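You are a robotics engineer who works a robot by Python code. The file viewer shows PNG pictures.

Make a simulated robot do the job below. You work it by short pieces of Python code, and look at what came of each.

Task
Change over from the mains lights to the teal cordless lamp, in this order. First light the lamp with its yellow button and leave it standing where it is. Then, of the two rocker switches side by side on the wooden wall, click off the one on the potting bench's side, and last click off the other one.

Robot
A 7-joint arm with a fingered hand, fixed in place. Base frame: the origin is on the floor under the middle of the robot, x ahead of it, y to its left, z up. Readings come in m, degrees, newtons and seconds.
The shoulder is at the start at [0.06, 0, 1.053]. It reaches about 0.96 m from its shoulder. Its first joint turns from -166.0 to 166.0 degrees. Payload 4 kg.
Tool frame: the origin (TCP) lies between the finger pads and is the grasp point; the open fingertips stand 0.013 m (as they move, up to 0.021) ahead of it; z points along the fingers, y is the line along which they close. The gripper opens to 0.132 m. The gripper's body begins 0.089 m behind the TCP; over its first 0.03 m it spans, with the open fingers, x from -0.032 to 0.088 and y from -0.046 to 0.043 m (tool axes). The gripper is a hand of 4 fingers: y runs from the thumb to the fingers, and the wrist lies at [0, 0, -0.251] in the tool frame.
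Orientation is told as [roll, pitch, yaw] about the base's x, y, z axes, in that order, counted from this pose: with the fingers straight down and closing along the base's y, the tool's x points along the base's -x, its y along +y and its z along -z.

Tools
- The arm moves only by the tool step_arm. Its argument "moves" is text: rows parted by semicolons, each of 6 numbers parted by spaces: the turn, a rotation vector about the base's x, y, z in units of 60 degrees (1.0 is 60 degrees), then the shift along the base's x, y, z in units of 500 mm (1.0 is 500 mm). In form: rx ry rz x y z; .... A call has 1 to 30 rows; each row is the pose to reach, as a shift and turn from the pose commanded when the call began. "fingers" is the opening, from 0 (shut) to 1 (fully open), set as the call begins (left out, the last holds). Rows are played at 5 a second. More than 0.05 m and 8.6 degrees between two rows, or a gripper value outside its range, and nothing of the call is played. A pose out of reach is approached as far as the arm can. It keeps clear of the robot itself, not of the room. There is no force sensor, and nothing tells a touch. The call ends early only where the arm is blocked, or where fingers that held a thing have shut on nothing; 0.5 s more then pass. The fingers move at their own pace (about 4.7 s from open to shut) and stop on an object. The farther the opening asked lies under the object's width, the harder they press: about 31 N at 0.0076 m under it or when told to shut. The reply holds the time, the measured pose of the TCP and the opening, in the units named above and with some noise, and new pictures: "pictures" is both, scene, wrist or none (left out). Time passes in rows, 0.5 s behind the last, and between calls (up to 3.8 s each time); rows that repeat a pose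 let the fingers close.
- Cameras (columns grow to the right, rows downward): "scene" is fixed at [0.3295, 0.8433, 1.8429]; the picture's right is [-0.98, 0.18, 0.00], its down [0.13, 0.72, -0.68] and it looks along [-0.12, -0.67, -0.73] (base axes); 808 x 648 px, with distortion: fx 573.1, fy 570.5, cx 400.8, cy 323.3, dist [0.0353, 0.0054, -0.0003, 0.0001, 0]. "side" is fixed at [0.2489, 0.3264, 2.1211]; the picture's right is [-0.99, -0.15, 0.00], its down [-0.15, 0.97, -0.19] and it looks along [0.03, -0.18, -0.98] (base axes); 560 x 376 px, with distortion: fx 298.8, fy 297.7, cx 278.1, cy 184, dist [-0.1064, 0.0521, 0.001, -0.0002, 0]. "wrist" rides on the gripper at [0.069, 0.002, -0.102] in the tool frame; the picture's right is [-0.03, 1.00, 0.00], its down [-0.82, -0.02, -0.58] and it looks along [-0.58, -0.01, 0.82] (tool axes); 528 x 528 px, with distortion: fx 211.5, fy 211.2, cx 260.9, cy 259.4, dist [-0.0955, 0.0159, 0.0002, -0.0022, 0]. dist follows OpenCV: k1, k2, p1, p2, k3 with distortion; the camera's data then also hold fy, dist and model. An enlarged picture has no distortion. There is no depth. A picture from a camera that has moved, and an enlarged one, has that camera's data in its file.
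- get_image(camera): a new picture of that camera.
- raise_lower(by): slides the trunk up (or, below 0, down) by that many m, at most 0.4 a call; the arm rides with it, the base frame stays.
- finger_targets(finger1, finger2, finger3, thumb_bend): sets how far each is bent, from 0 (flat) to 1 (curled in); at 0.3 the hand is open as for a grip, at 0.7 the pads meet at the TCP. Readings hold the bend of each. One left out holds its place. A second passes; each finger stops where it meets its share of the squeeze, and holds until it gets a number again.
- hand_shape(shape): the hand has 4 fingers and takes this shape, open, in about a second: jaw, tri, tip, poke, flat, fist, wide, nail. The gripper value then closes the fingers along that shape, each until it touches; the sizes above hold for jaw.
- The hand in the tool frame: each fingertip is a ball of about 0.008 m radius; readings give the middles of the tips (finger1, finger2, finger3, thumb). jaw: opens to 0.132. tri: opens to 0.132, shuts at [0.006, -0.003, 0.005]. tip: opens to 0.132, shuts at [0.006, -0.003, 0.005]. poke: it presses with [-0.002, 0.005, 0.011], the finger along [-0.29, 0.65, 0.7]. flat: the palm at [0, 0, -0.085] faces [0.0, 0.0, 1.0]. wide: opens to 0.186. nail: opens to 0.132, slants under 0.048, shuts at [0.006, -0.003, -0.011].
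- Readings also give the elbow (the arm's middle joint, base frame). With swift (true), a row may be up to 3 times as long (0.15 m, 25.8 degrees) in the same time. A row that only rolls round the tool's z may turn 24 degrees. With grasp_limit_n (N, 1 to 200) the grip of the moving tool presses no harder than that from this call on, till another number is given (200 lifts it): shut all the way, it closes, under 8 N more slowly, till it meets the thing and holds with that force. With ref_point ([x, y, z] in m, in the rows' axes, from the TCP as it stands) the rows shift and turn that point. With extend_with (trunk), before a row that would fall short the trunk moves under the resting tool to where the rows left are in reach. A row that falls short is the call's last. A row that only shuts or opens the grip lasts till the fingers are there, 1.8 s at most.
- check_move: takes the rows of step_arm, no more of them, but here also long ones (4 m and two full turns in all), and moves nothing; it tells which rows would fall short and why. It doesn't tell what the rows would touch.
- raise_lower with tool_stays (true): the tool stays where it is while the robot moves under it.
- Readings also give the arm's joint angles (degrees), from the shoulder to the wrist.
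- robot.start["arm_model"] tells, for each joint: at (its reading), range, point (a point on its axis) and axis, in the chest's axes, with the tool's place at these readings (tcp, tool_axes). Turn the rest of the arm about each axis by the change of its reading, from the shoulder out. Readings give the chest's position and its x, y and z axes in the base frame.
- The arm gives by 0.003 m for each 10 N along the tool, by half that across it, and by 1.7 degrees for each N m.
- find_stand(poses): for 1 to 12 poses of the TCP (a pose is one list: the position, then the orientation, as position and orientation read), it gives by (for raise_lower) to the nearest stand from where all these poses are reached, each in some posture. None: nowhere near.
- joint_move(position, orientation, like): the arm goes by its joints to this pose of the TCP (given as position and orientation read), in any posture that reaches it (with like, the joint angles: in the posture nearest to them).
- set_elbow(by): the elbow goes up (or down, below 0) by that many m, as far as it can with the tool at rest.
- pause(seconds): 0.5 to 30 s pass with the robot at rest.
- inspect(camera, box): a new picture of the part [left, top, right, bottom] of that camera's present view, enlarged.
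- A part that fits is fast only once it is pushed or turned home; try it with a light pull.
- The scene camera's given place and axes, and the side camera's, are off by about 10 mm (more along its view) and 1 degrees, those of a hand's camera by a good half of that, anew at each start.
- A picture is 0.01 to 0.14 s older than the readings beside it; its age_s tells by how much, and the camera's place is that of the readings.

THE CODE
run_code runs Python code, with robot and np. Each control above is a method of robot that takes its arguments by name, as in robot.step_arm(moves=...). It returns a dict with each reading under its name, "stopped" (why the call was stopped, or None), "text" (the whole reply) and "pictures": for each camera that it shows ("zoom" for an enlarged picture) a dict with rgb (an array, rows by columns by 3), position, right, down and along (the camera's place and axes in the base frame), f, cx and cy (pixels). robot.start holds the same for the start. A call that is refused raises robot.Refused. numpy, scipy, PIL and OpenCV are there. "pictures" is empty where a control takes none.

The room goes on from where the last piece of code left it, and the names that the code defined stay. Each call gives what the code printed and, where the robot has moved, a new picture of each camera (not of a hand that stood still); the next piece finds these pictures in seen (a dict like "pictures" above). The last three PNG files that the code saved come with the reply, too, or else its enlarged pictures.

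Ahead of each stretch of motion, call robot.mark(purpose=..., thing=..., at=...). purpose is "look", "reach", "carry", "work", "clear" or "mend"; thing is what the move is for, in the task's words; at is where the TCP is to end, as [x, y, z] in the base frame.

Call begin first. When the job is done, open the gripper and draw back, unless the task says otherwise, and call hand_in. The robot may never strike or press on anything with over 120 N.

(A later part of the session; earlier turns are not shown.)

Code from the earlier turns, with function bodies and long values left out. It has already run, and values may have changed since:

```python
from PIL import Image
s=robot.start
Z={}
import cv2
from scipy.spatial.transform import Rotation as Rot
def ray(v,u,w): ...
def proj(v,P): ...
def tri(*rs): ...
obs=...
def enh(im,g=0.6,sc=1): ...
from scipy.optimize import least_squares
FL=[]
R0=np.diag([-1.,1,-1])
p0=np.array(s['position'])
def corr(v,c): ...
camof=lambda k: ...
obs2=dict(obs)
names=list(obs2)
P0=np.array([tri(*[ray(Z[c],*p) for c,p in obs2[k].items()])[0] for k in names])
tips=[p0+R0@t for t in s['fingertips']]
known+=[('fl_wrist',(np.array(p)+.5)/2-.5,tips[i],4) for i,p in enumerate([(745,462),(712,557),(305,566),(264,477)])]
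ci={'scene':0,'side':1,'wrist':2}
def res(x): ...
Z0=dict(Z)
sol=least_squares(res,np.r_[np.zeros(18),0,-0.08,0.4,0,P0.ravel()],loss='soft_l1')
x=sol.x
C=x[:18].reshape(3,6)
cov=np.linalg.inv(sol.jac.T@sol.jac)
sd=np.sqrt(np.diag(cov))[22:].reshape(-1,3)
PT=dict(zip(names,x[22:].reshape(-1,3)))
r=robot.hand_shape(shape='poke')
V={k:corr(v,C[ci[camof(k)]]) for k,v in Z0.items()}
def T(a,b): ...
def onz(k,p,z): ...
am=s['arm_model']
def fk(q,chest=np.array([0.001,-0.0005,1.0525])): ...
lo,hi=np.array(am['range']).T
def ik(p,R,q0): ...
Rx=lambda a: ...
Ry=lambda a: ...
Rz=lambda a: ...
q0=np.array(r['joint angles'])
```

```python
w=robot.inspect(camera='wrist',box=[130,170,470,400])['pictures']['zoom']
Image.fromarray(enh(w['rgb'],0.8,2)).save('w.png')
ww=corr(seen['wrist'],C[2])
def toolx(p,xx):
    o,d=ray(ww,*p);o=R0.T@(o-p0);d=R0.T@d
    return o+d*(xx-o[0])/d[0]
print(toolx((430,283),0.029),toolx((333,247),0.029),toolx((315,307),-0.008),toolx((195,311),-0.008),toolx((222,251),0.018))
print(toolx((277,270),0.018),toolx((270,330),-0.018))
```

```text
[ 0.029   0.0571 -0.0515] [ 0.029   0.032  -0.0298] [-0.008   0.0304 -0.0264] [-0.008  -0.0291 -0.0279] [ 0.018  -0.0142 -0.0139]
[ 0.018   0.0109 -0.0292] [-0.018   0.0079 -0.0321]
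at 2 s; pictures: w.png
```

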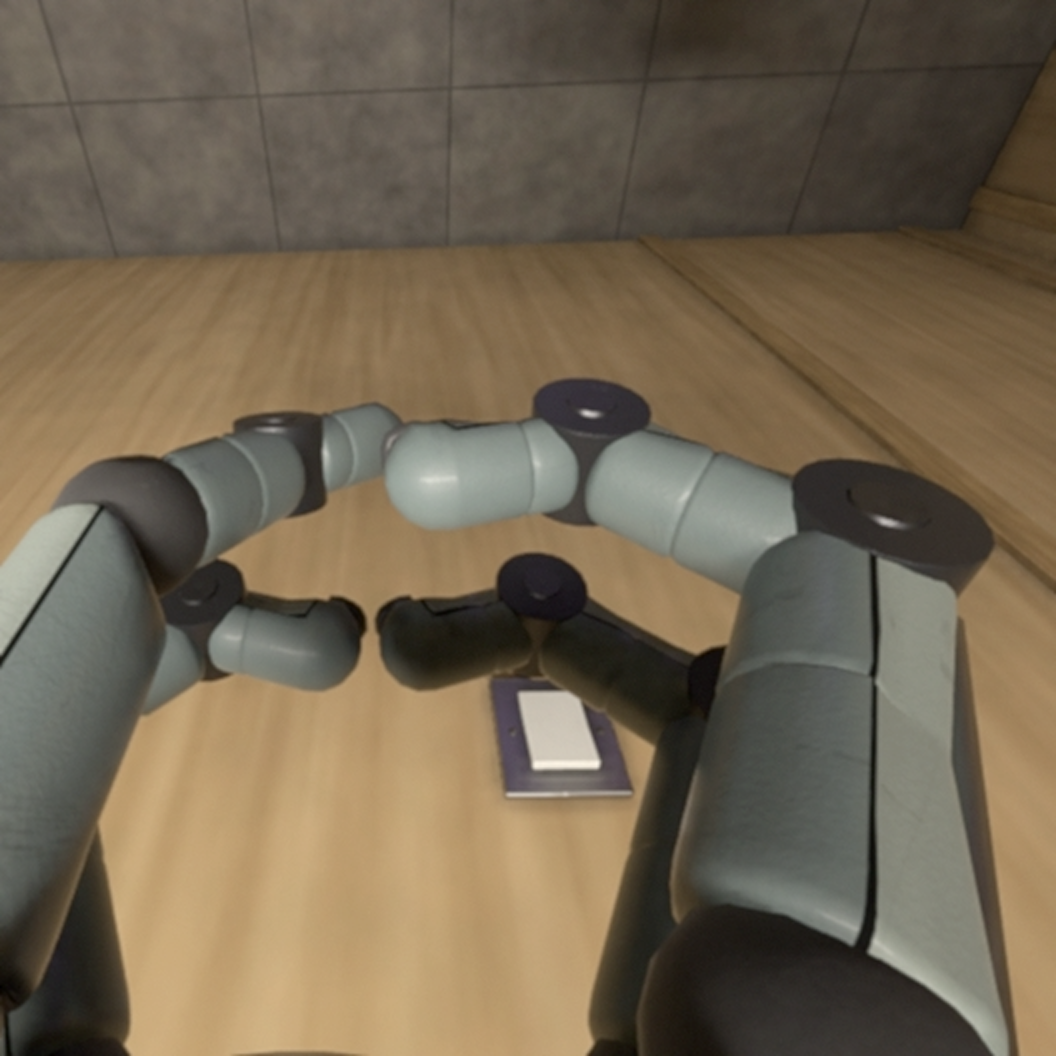

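```python
TIP=np.array([0.0006,-0.0009,0.0045]);FD=np.array([-.29,.65,.7])
sph=[('tknuckle',TIP-0.023*FD,0.0115),('tmid',[0.016,-0.036,-0.038],0.013),('tbase',[0.02,-0.035,-0.09],0.016),('cam',[0.075,0,-0.112],0.025),('body',[0,0,-0.13],0.05)]
for xx,sy in[(.018,1),(-.018,1),(-.018,-1)]:
    sph+=[('ftip',[xx,sy*.01,-.031],.009),('fk1',[xx,sy*.032,-.029],.012),('fk2',[xx,sy*.057,-.051],.014)]
boxes={'body':([0.006,0.49,0.91],[0.04,0.575,1.09]),'base':([0.004,0.479,0.881],[0.07,0.566,0.912]),'bench':([-1,0.468,0.84],[0.098,1,0.881])}
def clear(tip,R):
    out={}
    for bn,(a,b) in boxes.items():
        ds=[]
        for n,c,rad in sph:
            P=tip+R@(np.array(c)-TIP);ds.append((round(float(np.linalg.norm(P-np.clip(P,a,b))-rad),4),n))
        out[bn]=min(ds)
    return out
tipP=PT['btn']+[0.001,0,0.004]
for az,yaw,tilt in [(0,0,50),(0,-30,50),(0,-45,50),(0,-45,55),(0,-66,50),(0,-66,55),(0,-90,50),(0,-90,55),(-15,-45,55),(-15,-66,55),(-15,-80,55),(0,-110,45),(0,-135,40)]:
    R=Rz(az)@Ry(tilt)@Rz(yaw)@R0
    print(az,yaw,tilt,(R@FD).round(2),clear(tipP,R),ik(tipP,R,np.array([-60,50,0,80,0,50,0.])).round(0))
```

```text
0 0 50 [-0.35  0.65 -0.67] {'body': (0.0115, 'tknuckle'), 'base': (0.0134, 'tknuckle'), 'bench': (0.0358, 'fk1')} [-48.  51.  35.  88.  24.  64. -29.]
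0 -30 50 [-0.17  0.42 -0.89] {'body': (0.0073, 'tknuckle'), 'base': (0.0185, 'tknuckle'), 'bench': (0.0252, 'fk1')} [-53.  49.  26.  88.  31.  66.  -3.]
0 -45 50 [-0.11  0.25 -0.96] {'body': (0.0059, 'tknuckle'), 'base': (0.0167, 'fk1'), 'bench': (0.0226, 'fk1')} [-56.  48.  23.  88.  34.  67.  10.]
0 -45 55 [-0.19  0.25 -0.95] {'body': (0.0079, 'tknuckle'), 'base': (0.0152, 'fk1'), 'bench': (0.0183, 'fk1')} [-53.  51.  25.  87.  35.  69.   8.]
0 -66 50 [-0.08 -0.   -1.  ] {'body': (0.0053, 'tknuckle'), 'base': (0.0167, 'fk1'), 'bench': (0.0219, 'fk1')} [-59.  47.  18.  88.  37.  69.  28.]
0 -66 55 [-0.17 -0.   -0.98] {'body': (0.0072, 'tknuckle'), 'base': (0.0154, 'fk1'), 'bench': (0.0175, 'fk1')} [-56.  50.  20.  87.  39.  71.  27.]
0 -90 50 [-0.12 -0.29 -0.95] {'body': (0.0062, 'tknuckle'), 'base': (0.0198, 'tknuckle'), 'bench': (0.025, 'fk1')} [-62.  47.  13.  88.  40.  70.  50.]
0 -90 55 [-0.2  -0.29 -0.93] {'body': (0.0081, 'tknuckle'), 'base': (0.0193, 'fk1'), 'bench': (0.0209, 'fk1')} [-59.  49.  15.  87.  42.  73.  48.]
-15 -45 55 [-0.12  0.3  -0.95] {'body': (0.0062, 'tknuckle'), 'base': (0.0175, 'ftip'), 'bench': (0.0185, 'fk1')} [-49.  45.  26. 100.  46.  55.   7.]
-15 -66 55 [-0.16  0.04 -0.98] {'body': (0.0071, 'tknuckle'), 'base': (0.0159, 'ftip'), 'bench': (0.0171, 'fk1')} [-53.  44.  21. 100.  50.  58.  25.]
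-15 -80 55 [-0.22 -0.12 -0.97] {'body': (0.0081, 'fk1'), 'base': (0.0157, 'ftip'), 'bench': (0.0185, 'fk1')} [-55.  43.  18. 100.  51.  59.  38.]
0 -110 45 [-0.13 -0.49 -0.86] {'body': (-0.0016, 'fk2'), 'base': (0.0177, 'tknuckle'), 'bench': (0.0267, 'fk1')} [-67.  44.   7.  89.  41.  69.  71.]
0 -135 40 [-0.25 -0.66 -0.7 ] {'body': (-0.0038, 'fk2'), 'base': (0.0141, 'tknuckle'), 'bench': (0.0317, 'fk1')} [-73.  42.   1.  90.  41.  68.  96.]
at 2 s; pictures: none, as the robot has not moved
```

```python
from scipy.spatial.transform import Slerp
cmd={'p':p0.copy(),'R':R0.copy()}
def rows(poses):
    out=[]
    for p,R in poses:
        rv=np.degrees(Rot.from_matrix(R@cmd['R'].T).as_rotvec())/60;d=(p-cmd['p'])/0.5
        out.append(' '.join('%.5f'%v for v in np.r_[rv,d]))
    return '; '.join(out)
def bez(cp,t):
    cp=np.array(cp,float)
    while len(cp)>1: cp=cp[:-1]*(1-t)+cp[1:]*t
    return cp[0]
def path(cps,R1,n,ramp=3,rr=(0,1),pa=None,Ra=None):
    pa=cmd['p'] if pa is None else pa;Ra=cmd['R'] if Ra is None else Ra
    ts=np.linspace(0,1,400);P=np.array([bez([pa]+list(cps),t) for t in ts])
    L=np.r_[0,np.cumsum(np.linalg.norm(np.diff(P,axis=0),axis=1))]
    v=np.array([min(1,(i+1)/(ramp+1),(n-i)/(ramp+1)) for i in range(n)]);u=np.cumsum(v)/v.sum()
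    sl=Slerp([0,1],Rot.from_matrix([Ra,R1]))
    return [(np.array([np.interp(a*L[-1],L,P[:,k]) for k in range(3)]),sl(np.clip((a-rr[0])/(rr[1]-rr[0]),0,1)).as_matrix()) for a in u]
def stats(ps,q,verbose=True):
    pp,RR=cmd['p'],cmd['R']
    for p,R in ps:
        q=ik(p,R,q);pts=fk(q)[2]
        print(p.round(3),'d %.3f %.1f'%(np.linalg.norm(p-pp),np.degrees(Rot.from_matrix(R@RR.T).magnitude())),q.round(0),'wr',pts[5].round(2),'el',pts[3].round(2),min(clear(p+R@TIP,R).values()))
        pp,RR=p,R
def go(ps,**k):
    global r
    r=robot.step_arm(moves=rows(ps),**k);cmd['p'],cmd['R']=ps[-1][0].copy(),ps[-1][1].copy()
    print(r['stopped']);print(r['text']);print('cmd',cmd['p']);return r
RL=Ry(55)@Rz(-66)@R0
pre=PT['btn']+[0.012,0,0.048]-RL@TIP
ps=path([[0.40,0.15,1.28],[0.26,0.50,1.10],pre],RL,26)
stats(ps,q0)
print(robot.check_move(moves=rows(ps))['text'])
```

```text
[ 0.352 -0.209  1.321] d 0.010 0.9 [  31.    4.   -5.   65.   -0.  111. -125.] wr [ 0.35 -0.21  1.57] el [ 0.11 -0.04  1.42] (0.7461, 'fk2')
[ 0.355 -0.189  1.318] d 0.020 1.8 [  28.    3.   -3.   67.   -2.  111. -120.] wr [ 0.36 -0.18  1.57] el [ 0.11 -0.03  1.42] (0.7291, 'fk2')
[ 0.357 -0.158  1.314] d 0.031 2.7 [  25.    1.   -0.   70.   -3.  111. -113.] wr [ 0.37 -0.15  1.56] el [ 0.1  -0.02  1.42] (0.7037, 'fk2')
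[ 0.36  -0.118  1.307] d 0.041 3.6 [  21.   -0.    4.   73.   -5.  112. -103.] wr [ 0.38 -0.1   1.56] el [ 0.09 -0.01  1.42] (0.6699, 'fk2')
[ 0.361 -0.078  1.299] d 0.041 3.6 [ 18.  -1.   8.  75.  -6. 112. -93.] wr [ 0.39 -0.06  1.55] el [ 0.09 -0.01  1.42] (0.6364, 'fk2')
[ 0.36  -0.038  1.291] d 0.041 3.6 [ 14.  -1.  11.  77.  -6. 113. -83.] wr [ 0.4  -0.02  1.54] el [ 0.09 -0.    1.42] (0.603, 'fk2')
[0.359 0.001 1.281] d 0.041 3.6 [ 11.  -0.  15.  79.  -5. 114. -73.] wr [0.41 0.03 1.52] el [0.1  0.   1.42] (0.57, 'fk2')
[0.355 0.041 1.27 ] d 0.041 3.6 [  4.   1.  16.  80.  -4. 115. -62.] wr [0.42 0.07 1.51] el [0.11 0.01 1.42] (0.5373, 'fk2')
[0.351 0.08  1.258] d 0.041 3.6 [-20.   3.  -3.  81.  -2. 115. -54.] wr [0.42 0.11 1.5 ] el [0.11 0.02 1.42] (0.5051, 'fk2')
[0.345 0.118 1.246] d 0.041 3.6 [-20.   5.   3.  81.   0. 115. -45.] wr [0.43 0.15 1.48] el [0.13 0.03 1.42] (0.4732, 'fk2')
[0.337 0.156 1.232] d 0.041 3.6 [ -4.   9.  27.  80.   1. 115. -32.] wr [0.43 0.19 1.46] el [0.15 0.02 1.41] (0.4419, 'fk2')
[0.329 0.193 1.218] d 0.041 3.6 [ -9.  12.  28.  79.   3. 115. -23.] wr [0.43 0.23 1.44] el [0.17 0.03 1.41] (0.4091, 'fk1')
[0.318 0.229 1.203] d 0.041 3.6 [-13.  16.  29.  79.   5. 114. -15.] wr [0.43 0.27 1.42] el [0.18 0.05 1.4 ] (0.3763, 'fk1')
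[0.306 0.265 1.187] d 0.041 3.6 [-18.  19.  30.  78.   7. 112.  -7.] wr [0.43 0.3  1.4 ] el [0.2  0.06 1.39] (0.344, 'fk1')
[0.293 0.3   1.17 ] d 0.041 3.6 [-22.  22.  30.  77.   9. 110.   0.] wr [0.43 0.33 1.38] el [0.21 0.08 1.38] (0.3125, 'fk1')
[0.278 0.333 1.152] d 0.041 3.6 [-26.  26.  30.  76.  11. 108.   7.] wr [0.42 0.37 1.36] el [0.22 0.1  1.37] (0.2819, 'fk1')
[0.261 0.365 1.133] d 0.041 3.6 [-29.  29.  30.  76.  13. 105.  12.] wr [0.41 0.4  1.33] el [0.23 0.12 1.36] (0.2477, 'tknuckle')
[0.243 0.396 1.113] d 0.041 3.6 [-33.  33.  30.  75.  16. 102.  18.] wr [0.4  0.43 1.3 ] el [0.24 0.14 1.35] (0.2134, 'tknuckle')
[0.222 0.425 1.093] d 0.041 3.6 [-36.  36.  30.  75.  18.  99.  22.] wr [0.39 0.45 1.28] el [0.25 0.16 1.33] (0.1804, 'tknuckle')
[0.2   0.451 1.071] d 0.041 3.6 [-39.  39.  30.  75.  20.  95.  26.] wr [0.38 0.47 1.25] el [0.25 0.17 1.32] (0.1498, 'tknuckle')
[0.175 0.475 1.049] d 0.041 3.6 [-41.  41.  30.  75.  22.  91.  29.] wr [0.36 0.49 1.22] el [0.25 0.19 1.31] (0.1213, 'tknuckle')
[0.148 0.495 1.026] d 0.041 3.6 [-44.  44.  30.  77.  24.  87.  32.] wr [0.34 0.51 1.19] el [0.25 0.21 1.3 ] (0.0938, 'tknuckle')
[0.118 0.511 1.003] d 0.041 3.6 [-46.  46.  30.  79.  27.  81.  34.] wr [0.32 0.52 1.16] el [0.25 0.22 1.29] (0.0651, 'tknuckle')
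[0.095 0.519 0.985] d 0.031 2.7 [-47.  47.  30.  81.  29.  77.  35.] wr [0.3  0.52 1.13] el [0.25 0.23 1.28] (0.0422, 'tknuckle')
[0.079 0.523 0.973] d 0.020 1.8 [-48.  48.  31.  83.  30.  74.  35.] wr [0.28 0.52 1.12] el [0.24 0.23 1.28] (0.0263, 'tknuckle')
[0.07  0.524 0.967] d 0.010 0.9 [-49.  48.  31.  84.  31.  73.  35.] wr [0.28 0.52 1.11] el [0.24 0.24 1.27] (0.0182, 'tknuckle')
every row is in reach
fingertips at the last pose, as now bent (base frame): [[0.096, 0.545, 0.983], [0.104, 0.511, 0.974], [0.094, 0.503, 0.988], [0.065, 0.524, 0.967]]
at 2 s; pictures: scene, wrist, side
```

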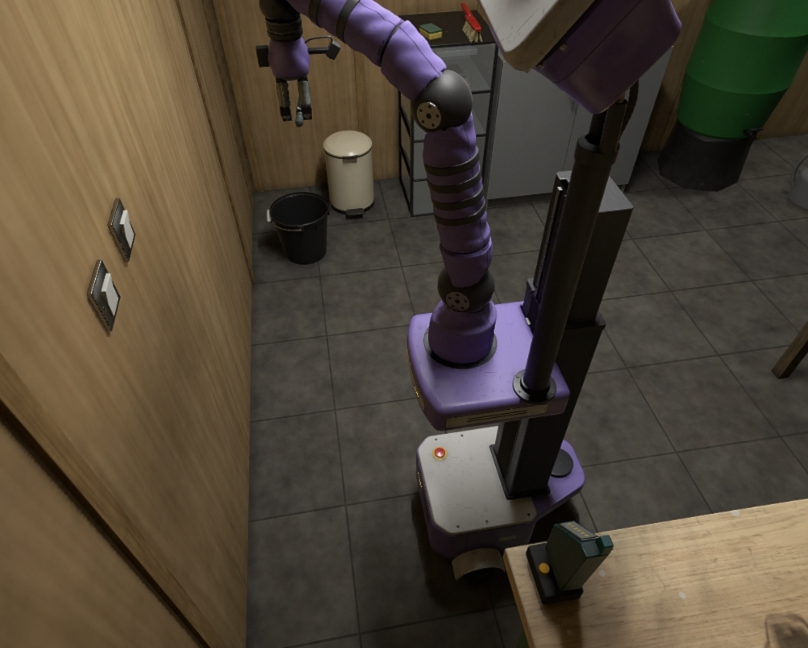

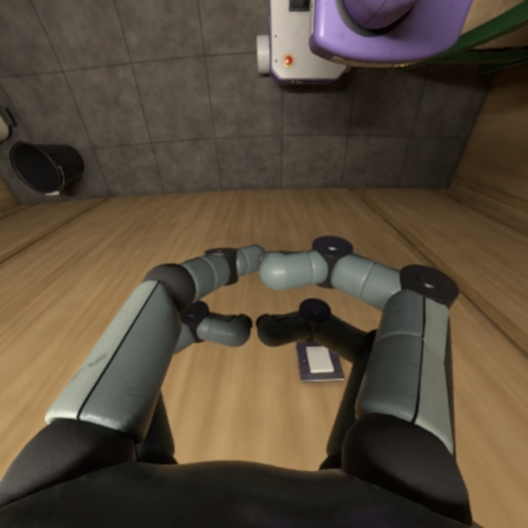

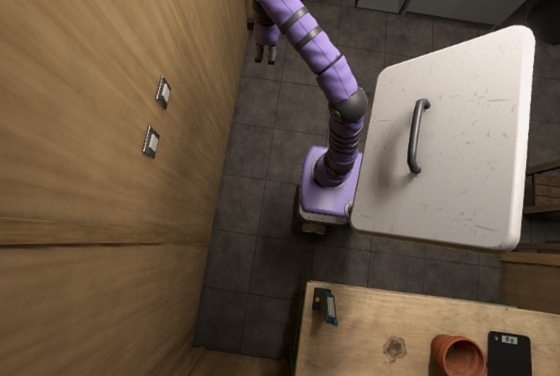

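```python
ps=path([[0.45,0.15,1.25],[0.27,0.50,1.09],pre],RL,26,rr=(0.05,1))
t=robot.check_move(moves=rows(ps))['text'];print(t)
assert 'every row is in reach' in t
robot.mark(purpose='reach',thing="lamp's yellow button",at=pre.tolist())
go(ps)
Z['l2_scene']=robot.inspect(camera='scene',box=[480,495,615,630])['pictures']['zoom']
Z['l2_side']=robot.inspect(camera='side',box=[280,272,345,335])['pictures']['zoom']
Z['l2_wrist']=robot.inspect(camera='wrist',box=[200,130,400,330])['pictures']['zoom']
```

```text
every row is in reach
fingertips at the last pose, as now bent (base frame): [[0.096, 0.545, 0.983], [0.104, 0.511, 0.974], [0.094, 0.503, 0.988], [0.065, 0.524, 0.967]]
None
clock: 7.3
position: [0.0696, 0.5234, 0.9685]
orientation: [-52.7, 19.4, -75.4]
grip_width: 0.0
shape: poke
bend: [0.81, 0.81, 0.8, 0.31]
fingertips: [[0.0178, 0.0109, -0.0332], [-0.0178, 0.0114, -0.033], [-0.0182, -0.0114, -0.0323], [0.0002, -0.0005, 0.0062]]
joint angles: [-49.3, 48.0, 29.5, 84.4, 31.9, 73.5, 34.1]
elbow: [0.2398, 0.2379, 1.2738]
joints allow a turn about the tool's z of: [150.0, -270.0]
trunk travel left (down, up): [-0.498, 0.092]
chest position: [0.001, -0.0003, 1.0525]
chest axes: [[1.0, -0.0001, -0.0001], [0.0001, 1.0, -0.0002], [0.0001, 0.0002, 1.0]]
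cmd [0.0702 0.5239 0.9672]
at 7 s; pictures: scene, wrist, side, 023_zoom.png, 024_zoom.png, 025_zoom.png
```

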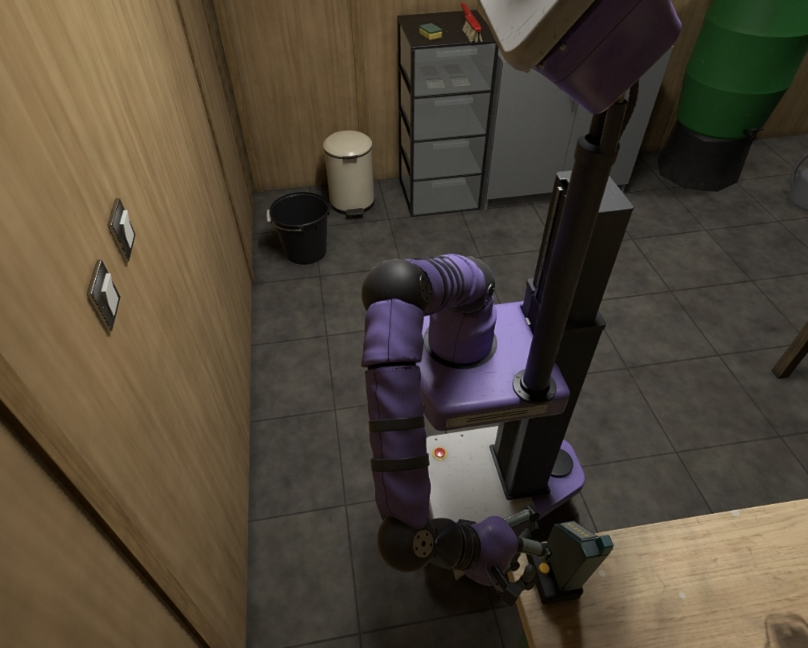

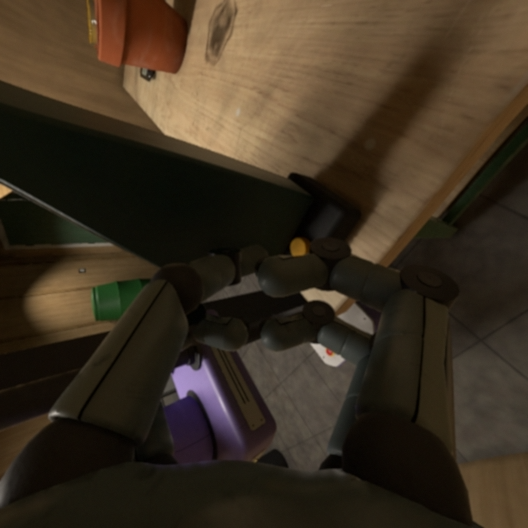

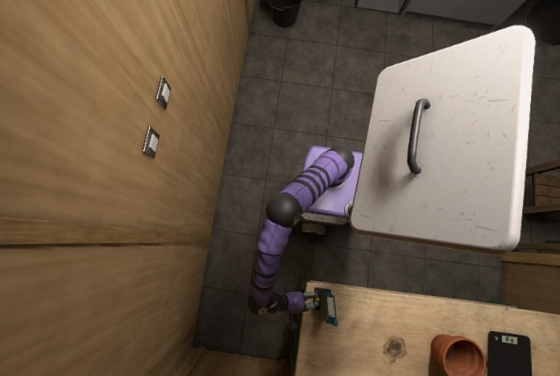

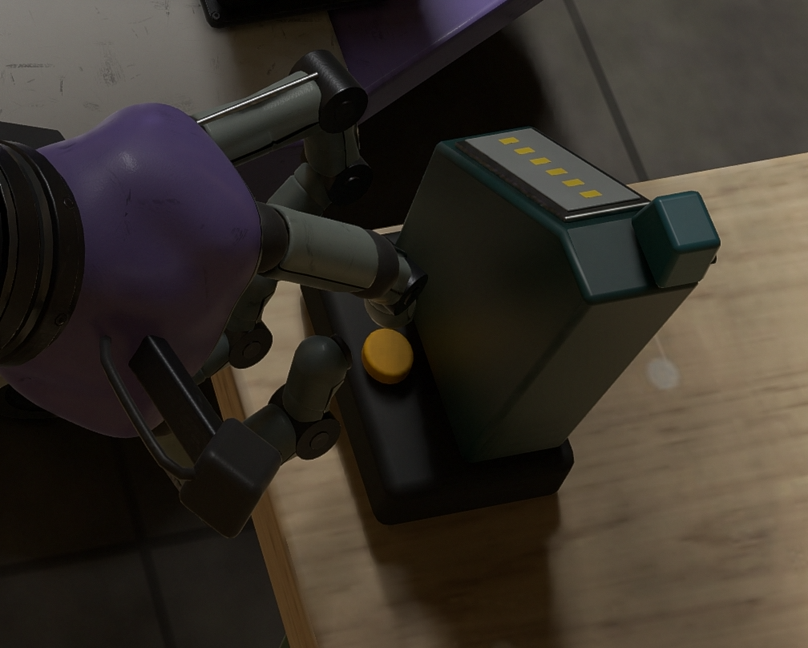

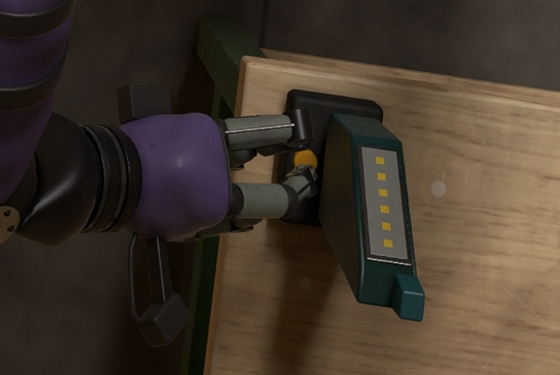

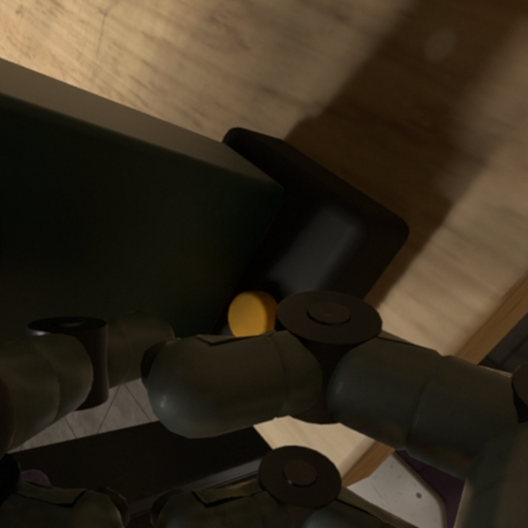

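```python
def pose(r): return np.array(r['position']),Rot.from_euler('xyz',r['orientation'],degrees=True).as_matrix()@R0
pm,Rm=pose(r);print(np.degrees(Rot.from_matrix(Rm@RL.T).as_rotvec()))
def cw(v,R,c=None):
    c=C[2] if c is None else c
    M=R@R0.T
    return corr(v,np.r_[M@c[:3],M@c[3:]])
V['l2_scene']=corr(Z['l2_scene'],C[0]);V['l2_side']=corr(Z['l2_side'],C[1]);V['l2_wrist']=cw(Z['l2_wrist'],Rm)
r2=r
tp=[pm+Rm@t for t in r['fingertips']]
for k in['l2_scene','l2_side','l2_wrist']:
    im=enh(Z[k]['rgb'],0.55,2)
    for P in tp+[PT['btn'],PT['spot']]:
        u=proj(V[k],P)*2+.5;cv2.drawMarker(im,tuple(int(round(a)) for a in u),(255,0,0),cv2.MARKER_CROSS,12,1)
        rad=0.008*V[k]['f']*2/((P-V[k]['position'])@V[k]['along']);cv2.circle(im,tuple(int(round(a)) for a in u),int(rad),(0,255,255),1)
    Image.fromarray(im).save(k+'.png')
print(tri(ray(V['l2_wrist'],249,315),ray(V['lamp_scene'],293,353),ray(V['lamp_side'],238,155)))
print(tri(ray(V['l2_wrist'],440,45),ray(V['lamp_scene'],568,375),ray(V['lamp_side'],357.5,179)))
print(tp[3])
```

```text
[-0.0997  0.139   0.3307]
(array([0.0539, 0.5238, 0.9156]), [0.0009, 0.0006, 0.0006])
(array([-0.0309,  0.561 ,  0.8498]), [0.0704, 0.041, 0.0312])
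[0.0642 0.5233 0.9654]
at 7 s; pictures: l2_scene.png, l2_side.png, l2_wrist.png
```

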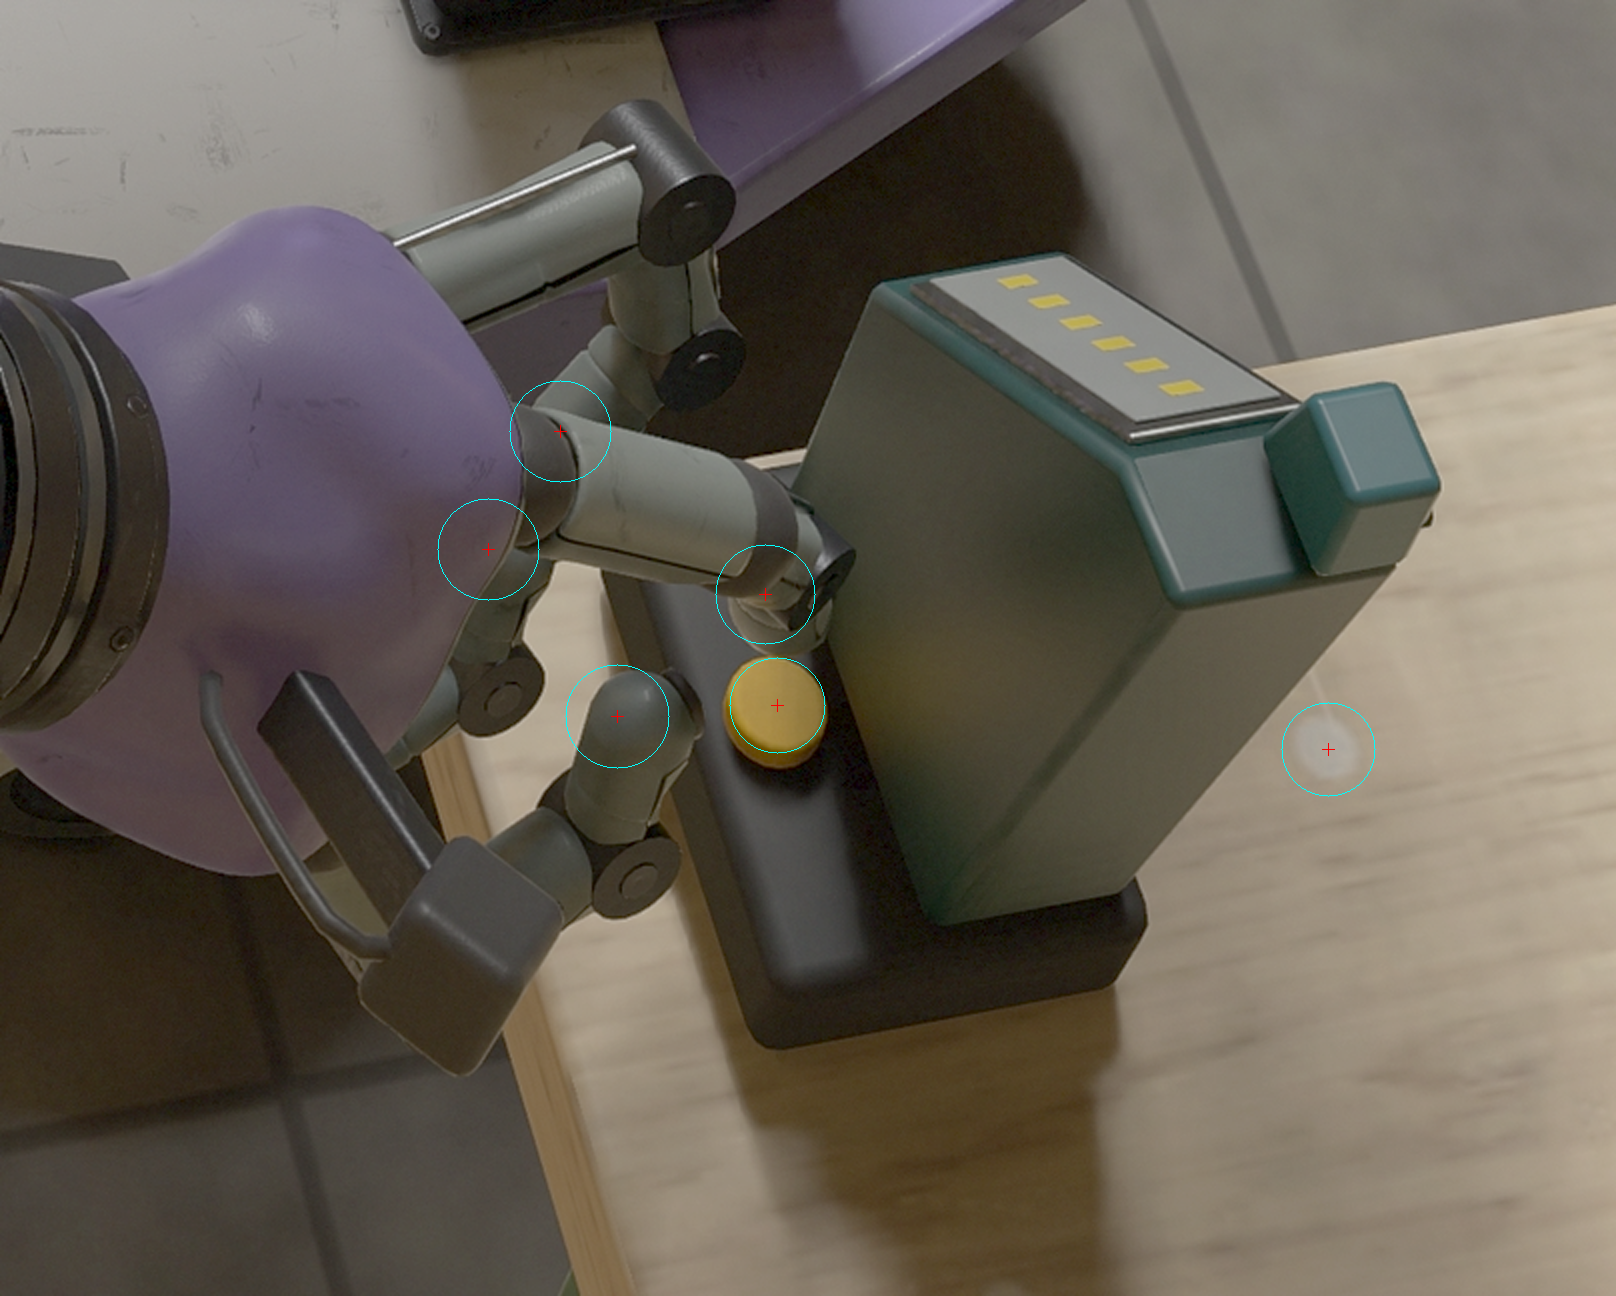

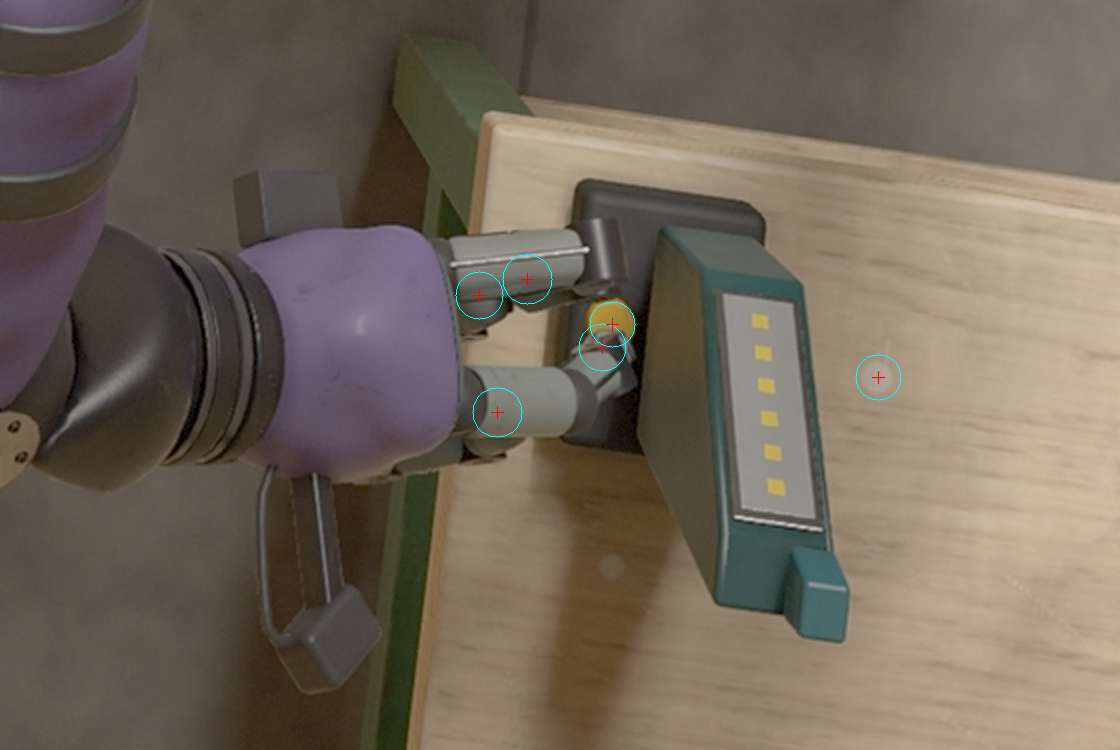

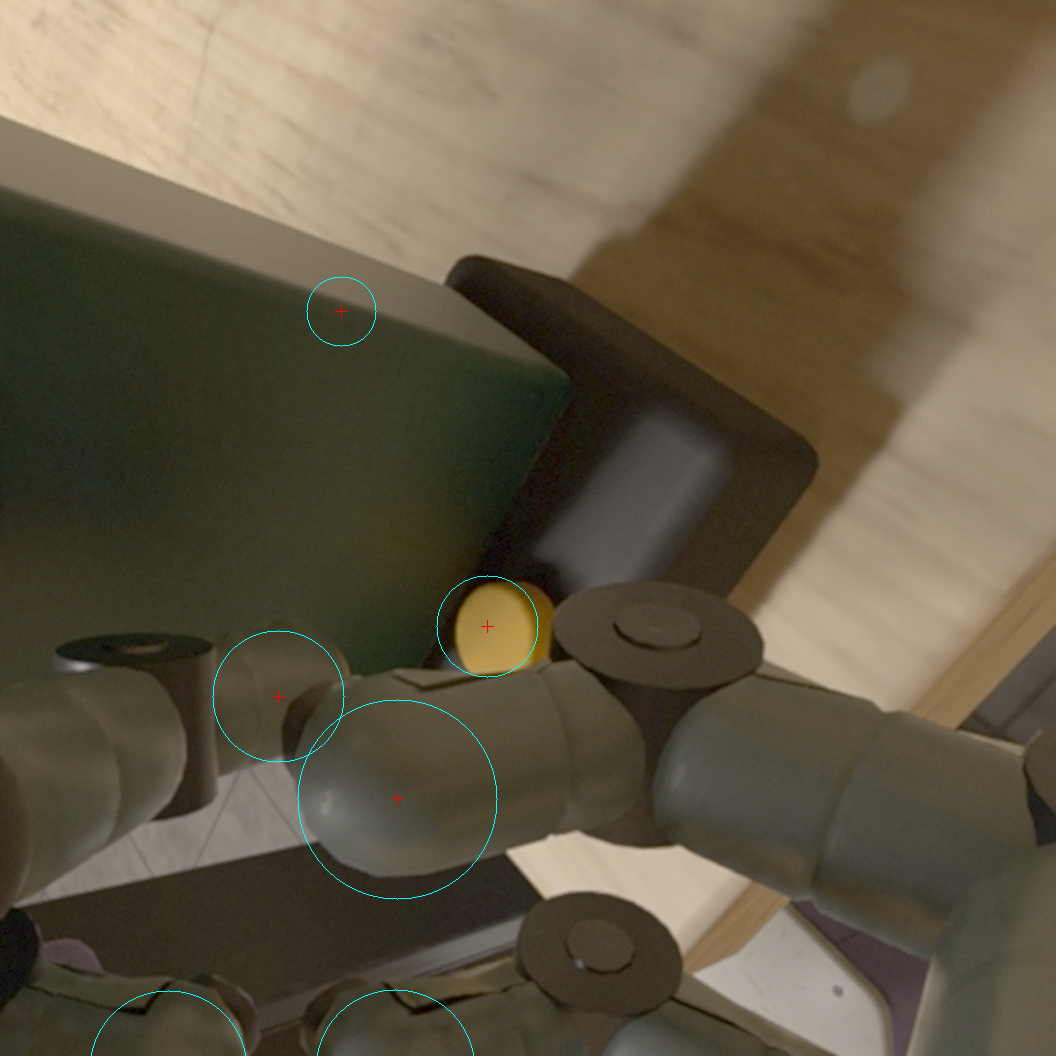

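```python
off=tp[3]-cmd['p'];print(off)
B=np.array([0.0563,0.523,0.9155+0.008])
tl=[B+[0.005,0,0.035],B+[0.002,0,0.025],B+[0,0,0.015],B+[0,0,0.007],B+[0,0,0.002],B+[0,0,-0.002],B+[0,0,-0.005]]
ps=[(t-off,RL) for t in tl]
robot.mark(purpose='work',thing="lamp's yellow button",at=ps[-1][0].tolist())
go(ps)
pm,Rm=pose(r);print('tip',pm+Rm@r['fingertips'][3])
a=robot.inspect(camera='scene',box=[480,495,615,630])
a=robot.inspect(camera='wrist',box=[200,180,340,320])
```

```text
[-0.006  -0.0005 -0.0018]
None
clock: 9.2
position: [0.0623, 0.5237, 0.9236]
orientation: [-52.7, 19.5, -75.6]
grip_width: 0.0
shape: poke
bend: [0.81, 0.81, 0.8, 0.31]
fingertips: [[0.0178, 0.0109, -0.0332], [-0.0178, 0.0114, -0.033], [-0.0182, -0.0114, -0.0323], [0.0002, -0.0014, 0.0061]]
joint angles: [-50.0, 52.0, 29.0, 85.8, 31.5, 69.1, 31.1]
elbow: [0.2457, 0.2507, 1.2564]
joints allow a turn about the tool's z of: [160.0, -270.0]
trunk travel left (down, up): [-0.498, 0.092]
chest position: [0.0011, -0.0005, 1.0525]
chest axes: [[1.0, -0.0002, -0.0002], [0.0002, 1.0, 0.0], [0.0002, 0.0, 1.0]]
cmd [0.0623 0.5235 0.9203]
tip [0.0565 0.5233 0.9212]
at 9 s; pictures: scene, wrist, side, 028_zoom.png, 029_zoom.png
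```

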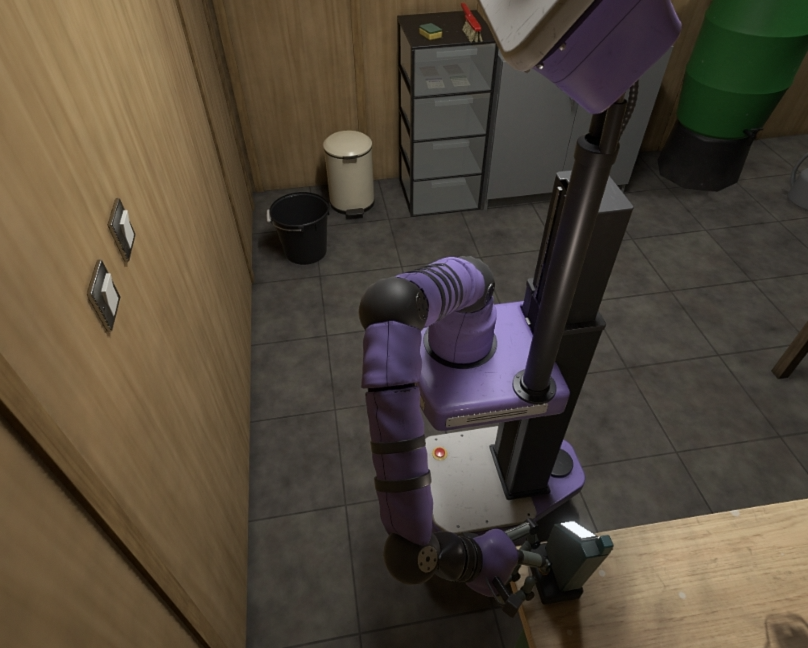

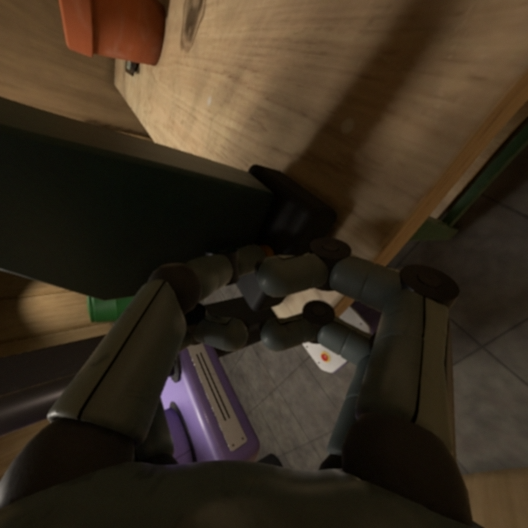

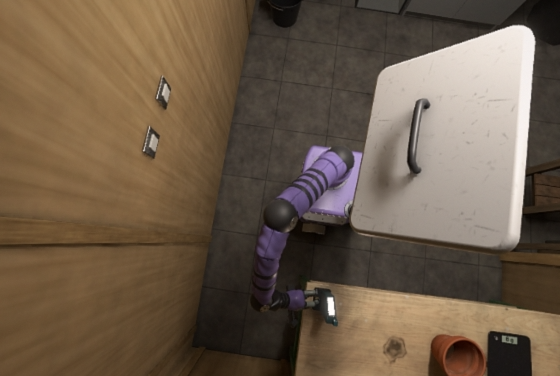

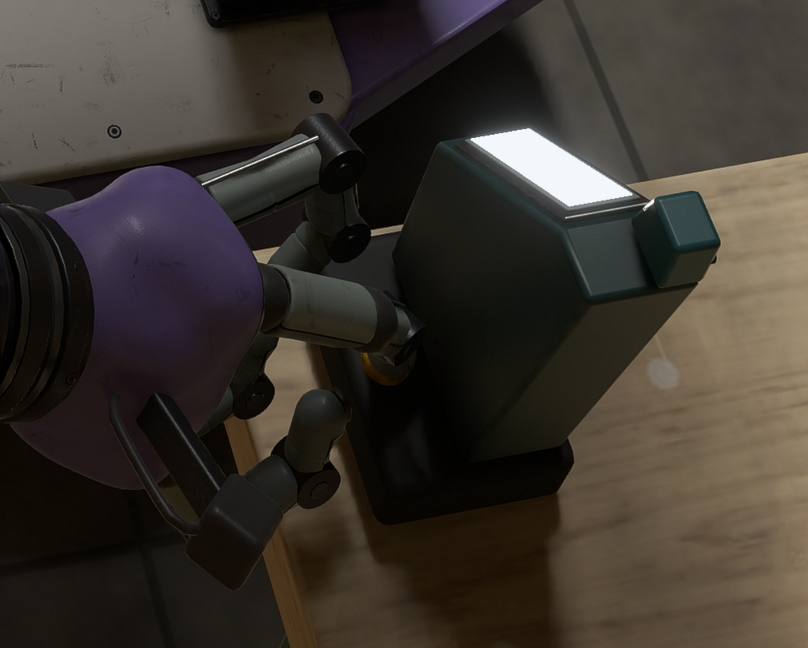

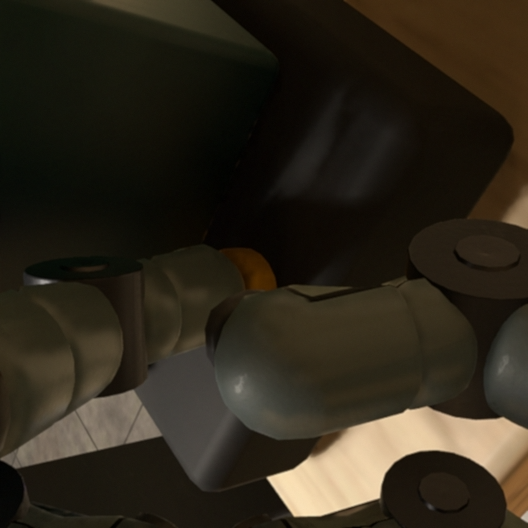

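```python
q1=np.array(r['joint angles'])
SB=np.array([0.6825-0.008,0.0733,1.211]);SA=np.array([0.683-0.008,-0.1067,1.2115])
def wallclear(R): return min((round(0.008-(R@(np.array(c)-TIP))[0]-rad,3),n) for n,c,rad in sph if n!='tknuckle')
def simpath(ps,q):
    out=[]
    for p,R in ps:
        q=ik(p,R,q);out.append(q)
    return np.array(out)
up=cmd['p']+[0.03,0,0.06]
for az,yaw,tilt in [(0,-66,-70),(0,-66,-65),(-15,-30,-70),(-20,0,-75),(15,-100,-70),(20,0,-75),(15,-30,-70),(20,-20,-75),(10,-45,-68)]:
    R=Rz(az)@Ry(tilt)@Rz(yaw)@R0
    ps=path([[0.25,0.52,1.1],[0.55,0.25,1.21],SB-[0.05,0,0]],R,24,pa=up)
    Q=simpath(ps+[(SB,R),(SA,R)],q1)
    print(az,yaw,tilt,(R@FD).round(2),wallclear(R),Q[-2].round(0),Q[-1].round(0),np.abs(np.diff(Q[:-2],axis=0)).max(0).round(0),round(np.degrees(Rot.from_matrix(R@RL.T).magnitude())))
```

```text
0 -66 -70 [ 0.9  -0.    0.43] (np.float64(0.015), 'fk1') [ -20.    6.   -9.  112. -126.   12.  108.] [  78.   19.   76.  110. -151.    6.  108.] [ 3.  3.  2.  4. 23.  8. 21.] 125
0 -66 -65 [ 0.94 -0.    0.35] (np.float64(0.01), 'fk1') [-16.   6.  -6. 108. -80.   9.  61.] [ -1.   7. -18. 106. -97. -16.  68.] [ 3.  3.  2.  4. 15.  9. 14.] 120
-15 -30 -70 [0.93 0.18 0.3 ] (np.float64(0.011), 'fk1') [-27.   9.  -8. 107. -94.  31.  49.] [   2.    6.   -5.  111. -134.   10.   78.] [ 2.  3.  3.  5. 10.  7.  8.] 123
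-20 0 -75 [0.93 0.35 0.1 ] (np.float64(0.011), 'fk1') [ -39.   12.  -19.  108. -100.   38.   29.] [ -16.    8.  -22.  114. -136.   20.   55.] [ 5.  3. 14.  6. 11.  7.  9.] 128
15 -100 -70 [ 0.93 -0.16  0.31] (np.float64(0.011), 'fk1') [ -23.    6.  -23.  112.  116.   16. -110.] [ -5.  13. -33. 105.  95.  42. -96.] [12.  4. 16.  3. 54.  8. 55.] 123
20 0 -75 [0.48 0.87 0.1 ] (np.float64(0.011), 'fk1') [  5.   7.   4. 114. -55. -25. -44.] [ 21.  14.  -6. 105. -81. -46. -26.] [21.  4. 11.  6. 19. 15. 25.] 150
15 -30 -70 [0.72 0.62 0.3 ] (np.float64(0.017), 'fk1') [-55.  11. -60. 112. -68. -23.   8.] [-27.  19. -62. 105. -79. -52.  16.] [35.  4. 38.  5. 10. 11. 14.] 133
20 -20 -75 [0.58 0.76 0.3 ] (np.float64(0.013), 'fk1') [-20.   8. -23. 114. -57. -28. -19.] [ -1.  15. -32. 105. -78. -52.  -4.] [ 5.  4. 12.  5. 15. 13.  8.] 143
10 -45 -68 [0.84 0.41 0.35] (np.float64(0.015), 'fk1') [ -2.   5.   3. 111. -47.  -6.  -0.] [ 12.   9. -10. 106. -89. -30.  33.] [ 5.  3.  3.  4.  5. 11.  7.] 126
at 9 s; pictures: none, as the robot has not moved
```

```python
out=[]
for az in(-30,-20,-10,0):
  for yaw in(-30,-10,10,30):
    for tilt in(-70,-60,-50):
        R=Rz(az)@Ry(tilt)@Rz(yaw)@R0
        if wallclear(R)[0]<0.009: continue
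        ps=path([[0.25,0.52,1.1],[0.55,0.25,1.21],SB-[0.05,0,0]],R,14,pa=up)
        Q=simpath(ps+[(SB,R),((SA+SB)/2-[0.04,0,0],R),(SA,R)],q1)
        print(az,yaw,tilt,(R@FD).round(2),float(wallclear(R)[0]),Q[-3].round(0),Q[-1].round(0),np.abs(np.diff(Q,axis=0)).sum(0).round(0),round(np.degrees(Rot.from_matrix(R@RL.T).magnitude())))
```

```text
-20 -30 -70 [0.95 0.1  0.3 ] 0.009 [-28.  11.  -8. 105. -89.  37.  47.] [ -12.    7.  -17.  110. -114.   15.   62.] [ 40.  64.  45.  98. 146. 113.  72.] 122
-20 10 -70 [ 0.91  0.4  -0.08] 0.009 [-49.  13. -32. 105. -85.  32.   7.] [ -29.    8.  -36.  110. -117.   12.   27.] [ 50.  67.  64. 118. 154. 137. 100.] 125
-20 30 -70 [ 0.84  0.45 -0.31] 0.013 [-70.  18. -59. 105. -77.  23. -16.] [ -40.   10.  -49.  110. -123.   10.   15.] [ 84.  86. 130. 130. 170. 143. 136.] 129
-20 30 -60 [ 0.78  0.47 -0.41] 0.01 [-56.  15. -43.  97. -50.  30. -47.] [-25.   9. -33. 102. -35.  14. -76.] [ 70.  75.  98. 119. 140. 135. 127.] 122
-10 -30 -70 [0.91 0.26 0.3 ] 0.013 [ -24.    8.   -8.  109. -100.   24.   52.] [  26.    6.   18.  111. -164.    8.  103.] [ 77.  68.  74.  98. 195. 114. 118.] 125
-10 -10 -70 [0.88 0.44 0.14] 0.014 [ -23.    8.   -7.  109. -100.   25.   32.] [  26.    6.   18.  111. -164.    8.   83.] [ 79.  69.  71. 110. 195. 127. 123.] 127
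-10 10 -70 [ 0.83  0.56 -0.08] 0.017 [ -21.    8.   -5.  109. -100.   25.   11.] [  26.    6.   18.  111. -164.    8.   63.] [ 82.  69.  68. 124. 195. 142. 129.] 131
-10 10 -60 [ 0.8   0.56 -0.2 ] 0.012 [-16.   8.  -0. 101. -61.  25. -28.] [ 27.   7.  19. 103. -17.  10. -85.] [ 80.  69.  59. 114. 142. 138. 129.] 123
-10 30 -70 [ 0.75  0.59 -0.31] 0.019 [-52.  10. -39. 109. -99.  20.  -6.] [  26.    6.   17.  111. -164.    8.   43.] [115.  79. 133. 127. 197. 141. 143.] 136
-10 30 -60 [ 0.68  0.6  -0.41] 0.012 [-38.   9. -26. 101. -53.  22. -53.] [  12.    7.    3.  103.   -4.   10. -116.] [ 89.  74.  95. 118. 153. 139. 155.] 130
0 -30 -70 [0.85 0.42 0.3 ] 0.016 [ -20.    6.  -10.  112. -127.   12.   72.] [-102.  -19. -105.  110. -151.    6.   72.] [112.  81. 132.  96. 180. 111. 114.] 128
0 -30 -60 [0.89 0.42 0.15] 0.009 [-12.   7.  -2. 104. -41.  14. -14.] [  12.    8.   -3.  102.   51.   17. -117.] [ 61.  70.  53.  90. 180. 117. 162.] 119
0 -10 -70 [0.79 0.59 0.14] 0.019 [ -19.    6.   -9.  112. -126.   12.   51.] [-102.  -19. -104.  110. -151.    6.   52.] [116.  81. 132. 108. 180. 124. 117.] 132
0 -10 -60 [ 0.81  0.59 -0.  ] 0.013 [-11.   7.  -1. 104. -42.  14. -34.] [  13.    8.   -2.  102.   51.   17. -137.] [ 64.  70.  51. 101. 179. 130. 175.] 123
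0 10 -70 [ 0.72  0.69 -0.08] 0.019 [ -18.    6.   -8.  112. -126.   12.   31.] [-102.  -19. -104.  110. -151.    6.   32.] [120.  81. 132. 121. 179. 139. 121.] 137
0 10 -60 [ 0.69  0.69 -0.2 ] 0.013 [-10.   7.   0. 104. -42.  14. -53.] [  14.    8.   -1.  102.   50.   17. -157.] [ 67.  71.  50. 113. 178. 143. 194.] 130
0 30 -70 [ 0.63  0.71 -0.31] 0.017 [ -44.    7.  -36.  112. -136.    9.   23.] [-102.  -18. -106.  110. -157.    6.   19.] [106.  88. 149. 128. 185. 144. 142.] 144
0 30 -60 [ 0.57  0.71 -0.41] 0.009 [-30.   7. -22. 104. -31.  12. -83.] [  27.    8.   13.  102.   45.   16. -172.] [106.  75. 122. 117. 177. 147. 208.] 138
at 9 s; pictures: none, as the robot has not moved
```

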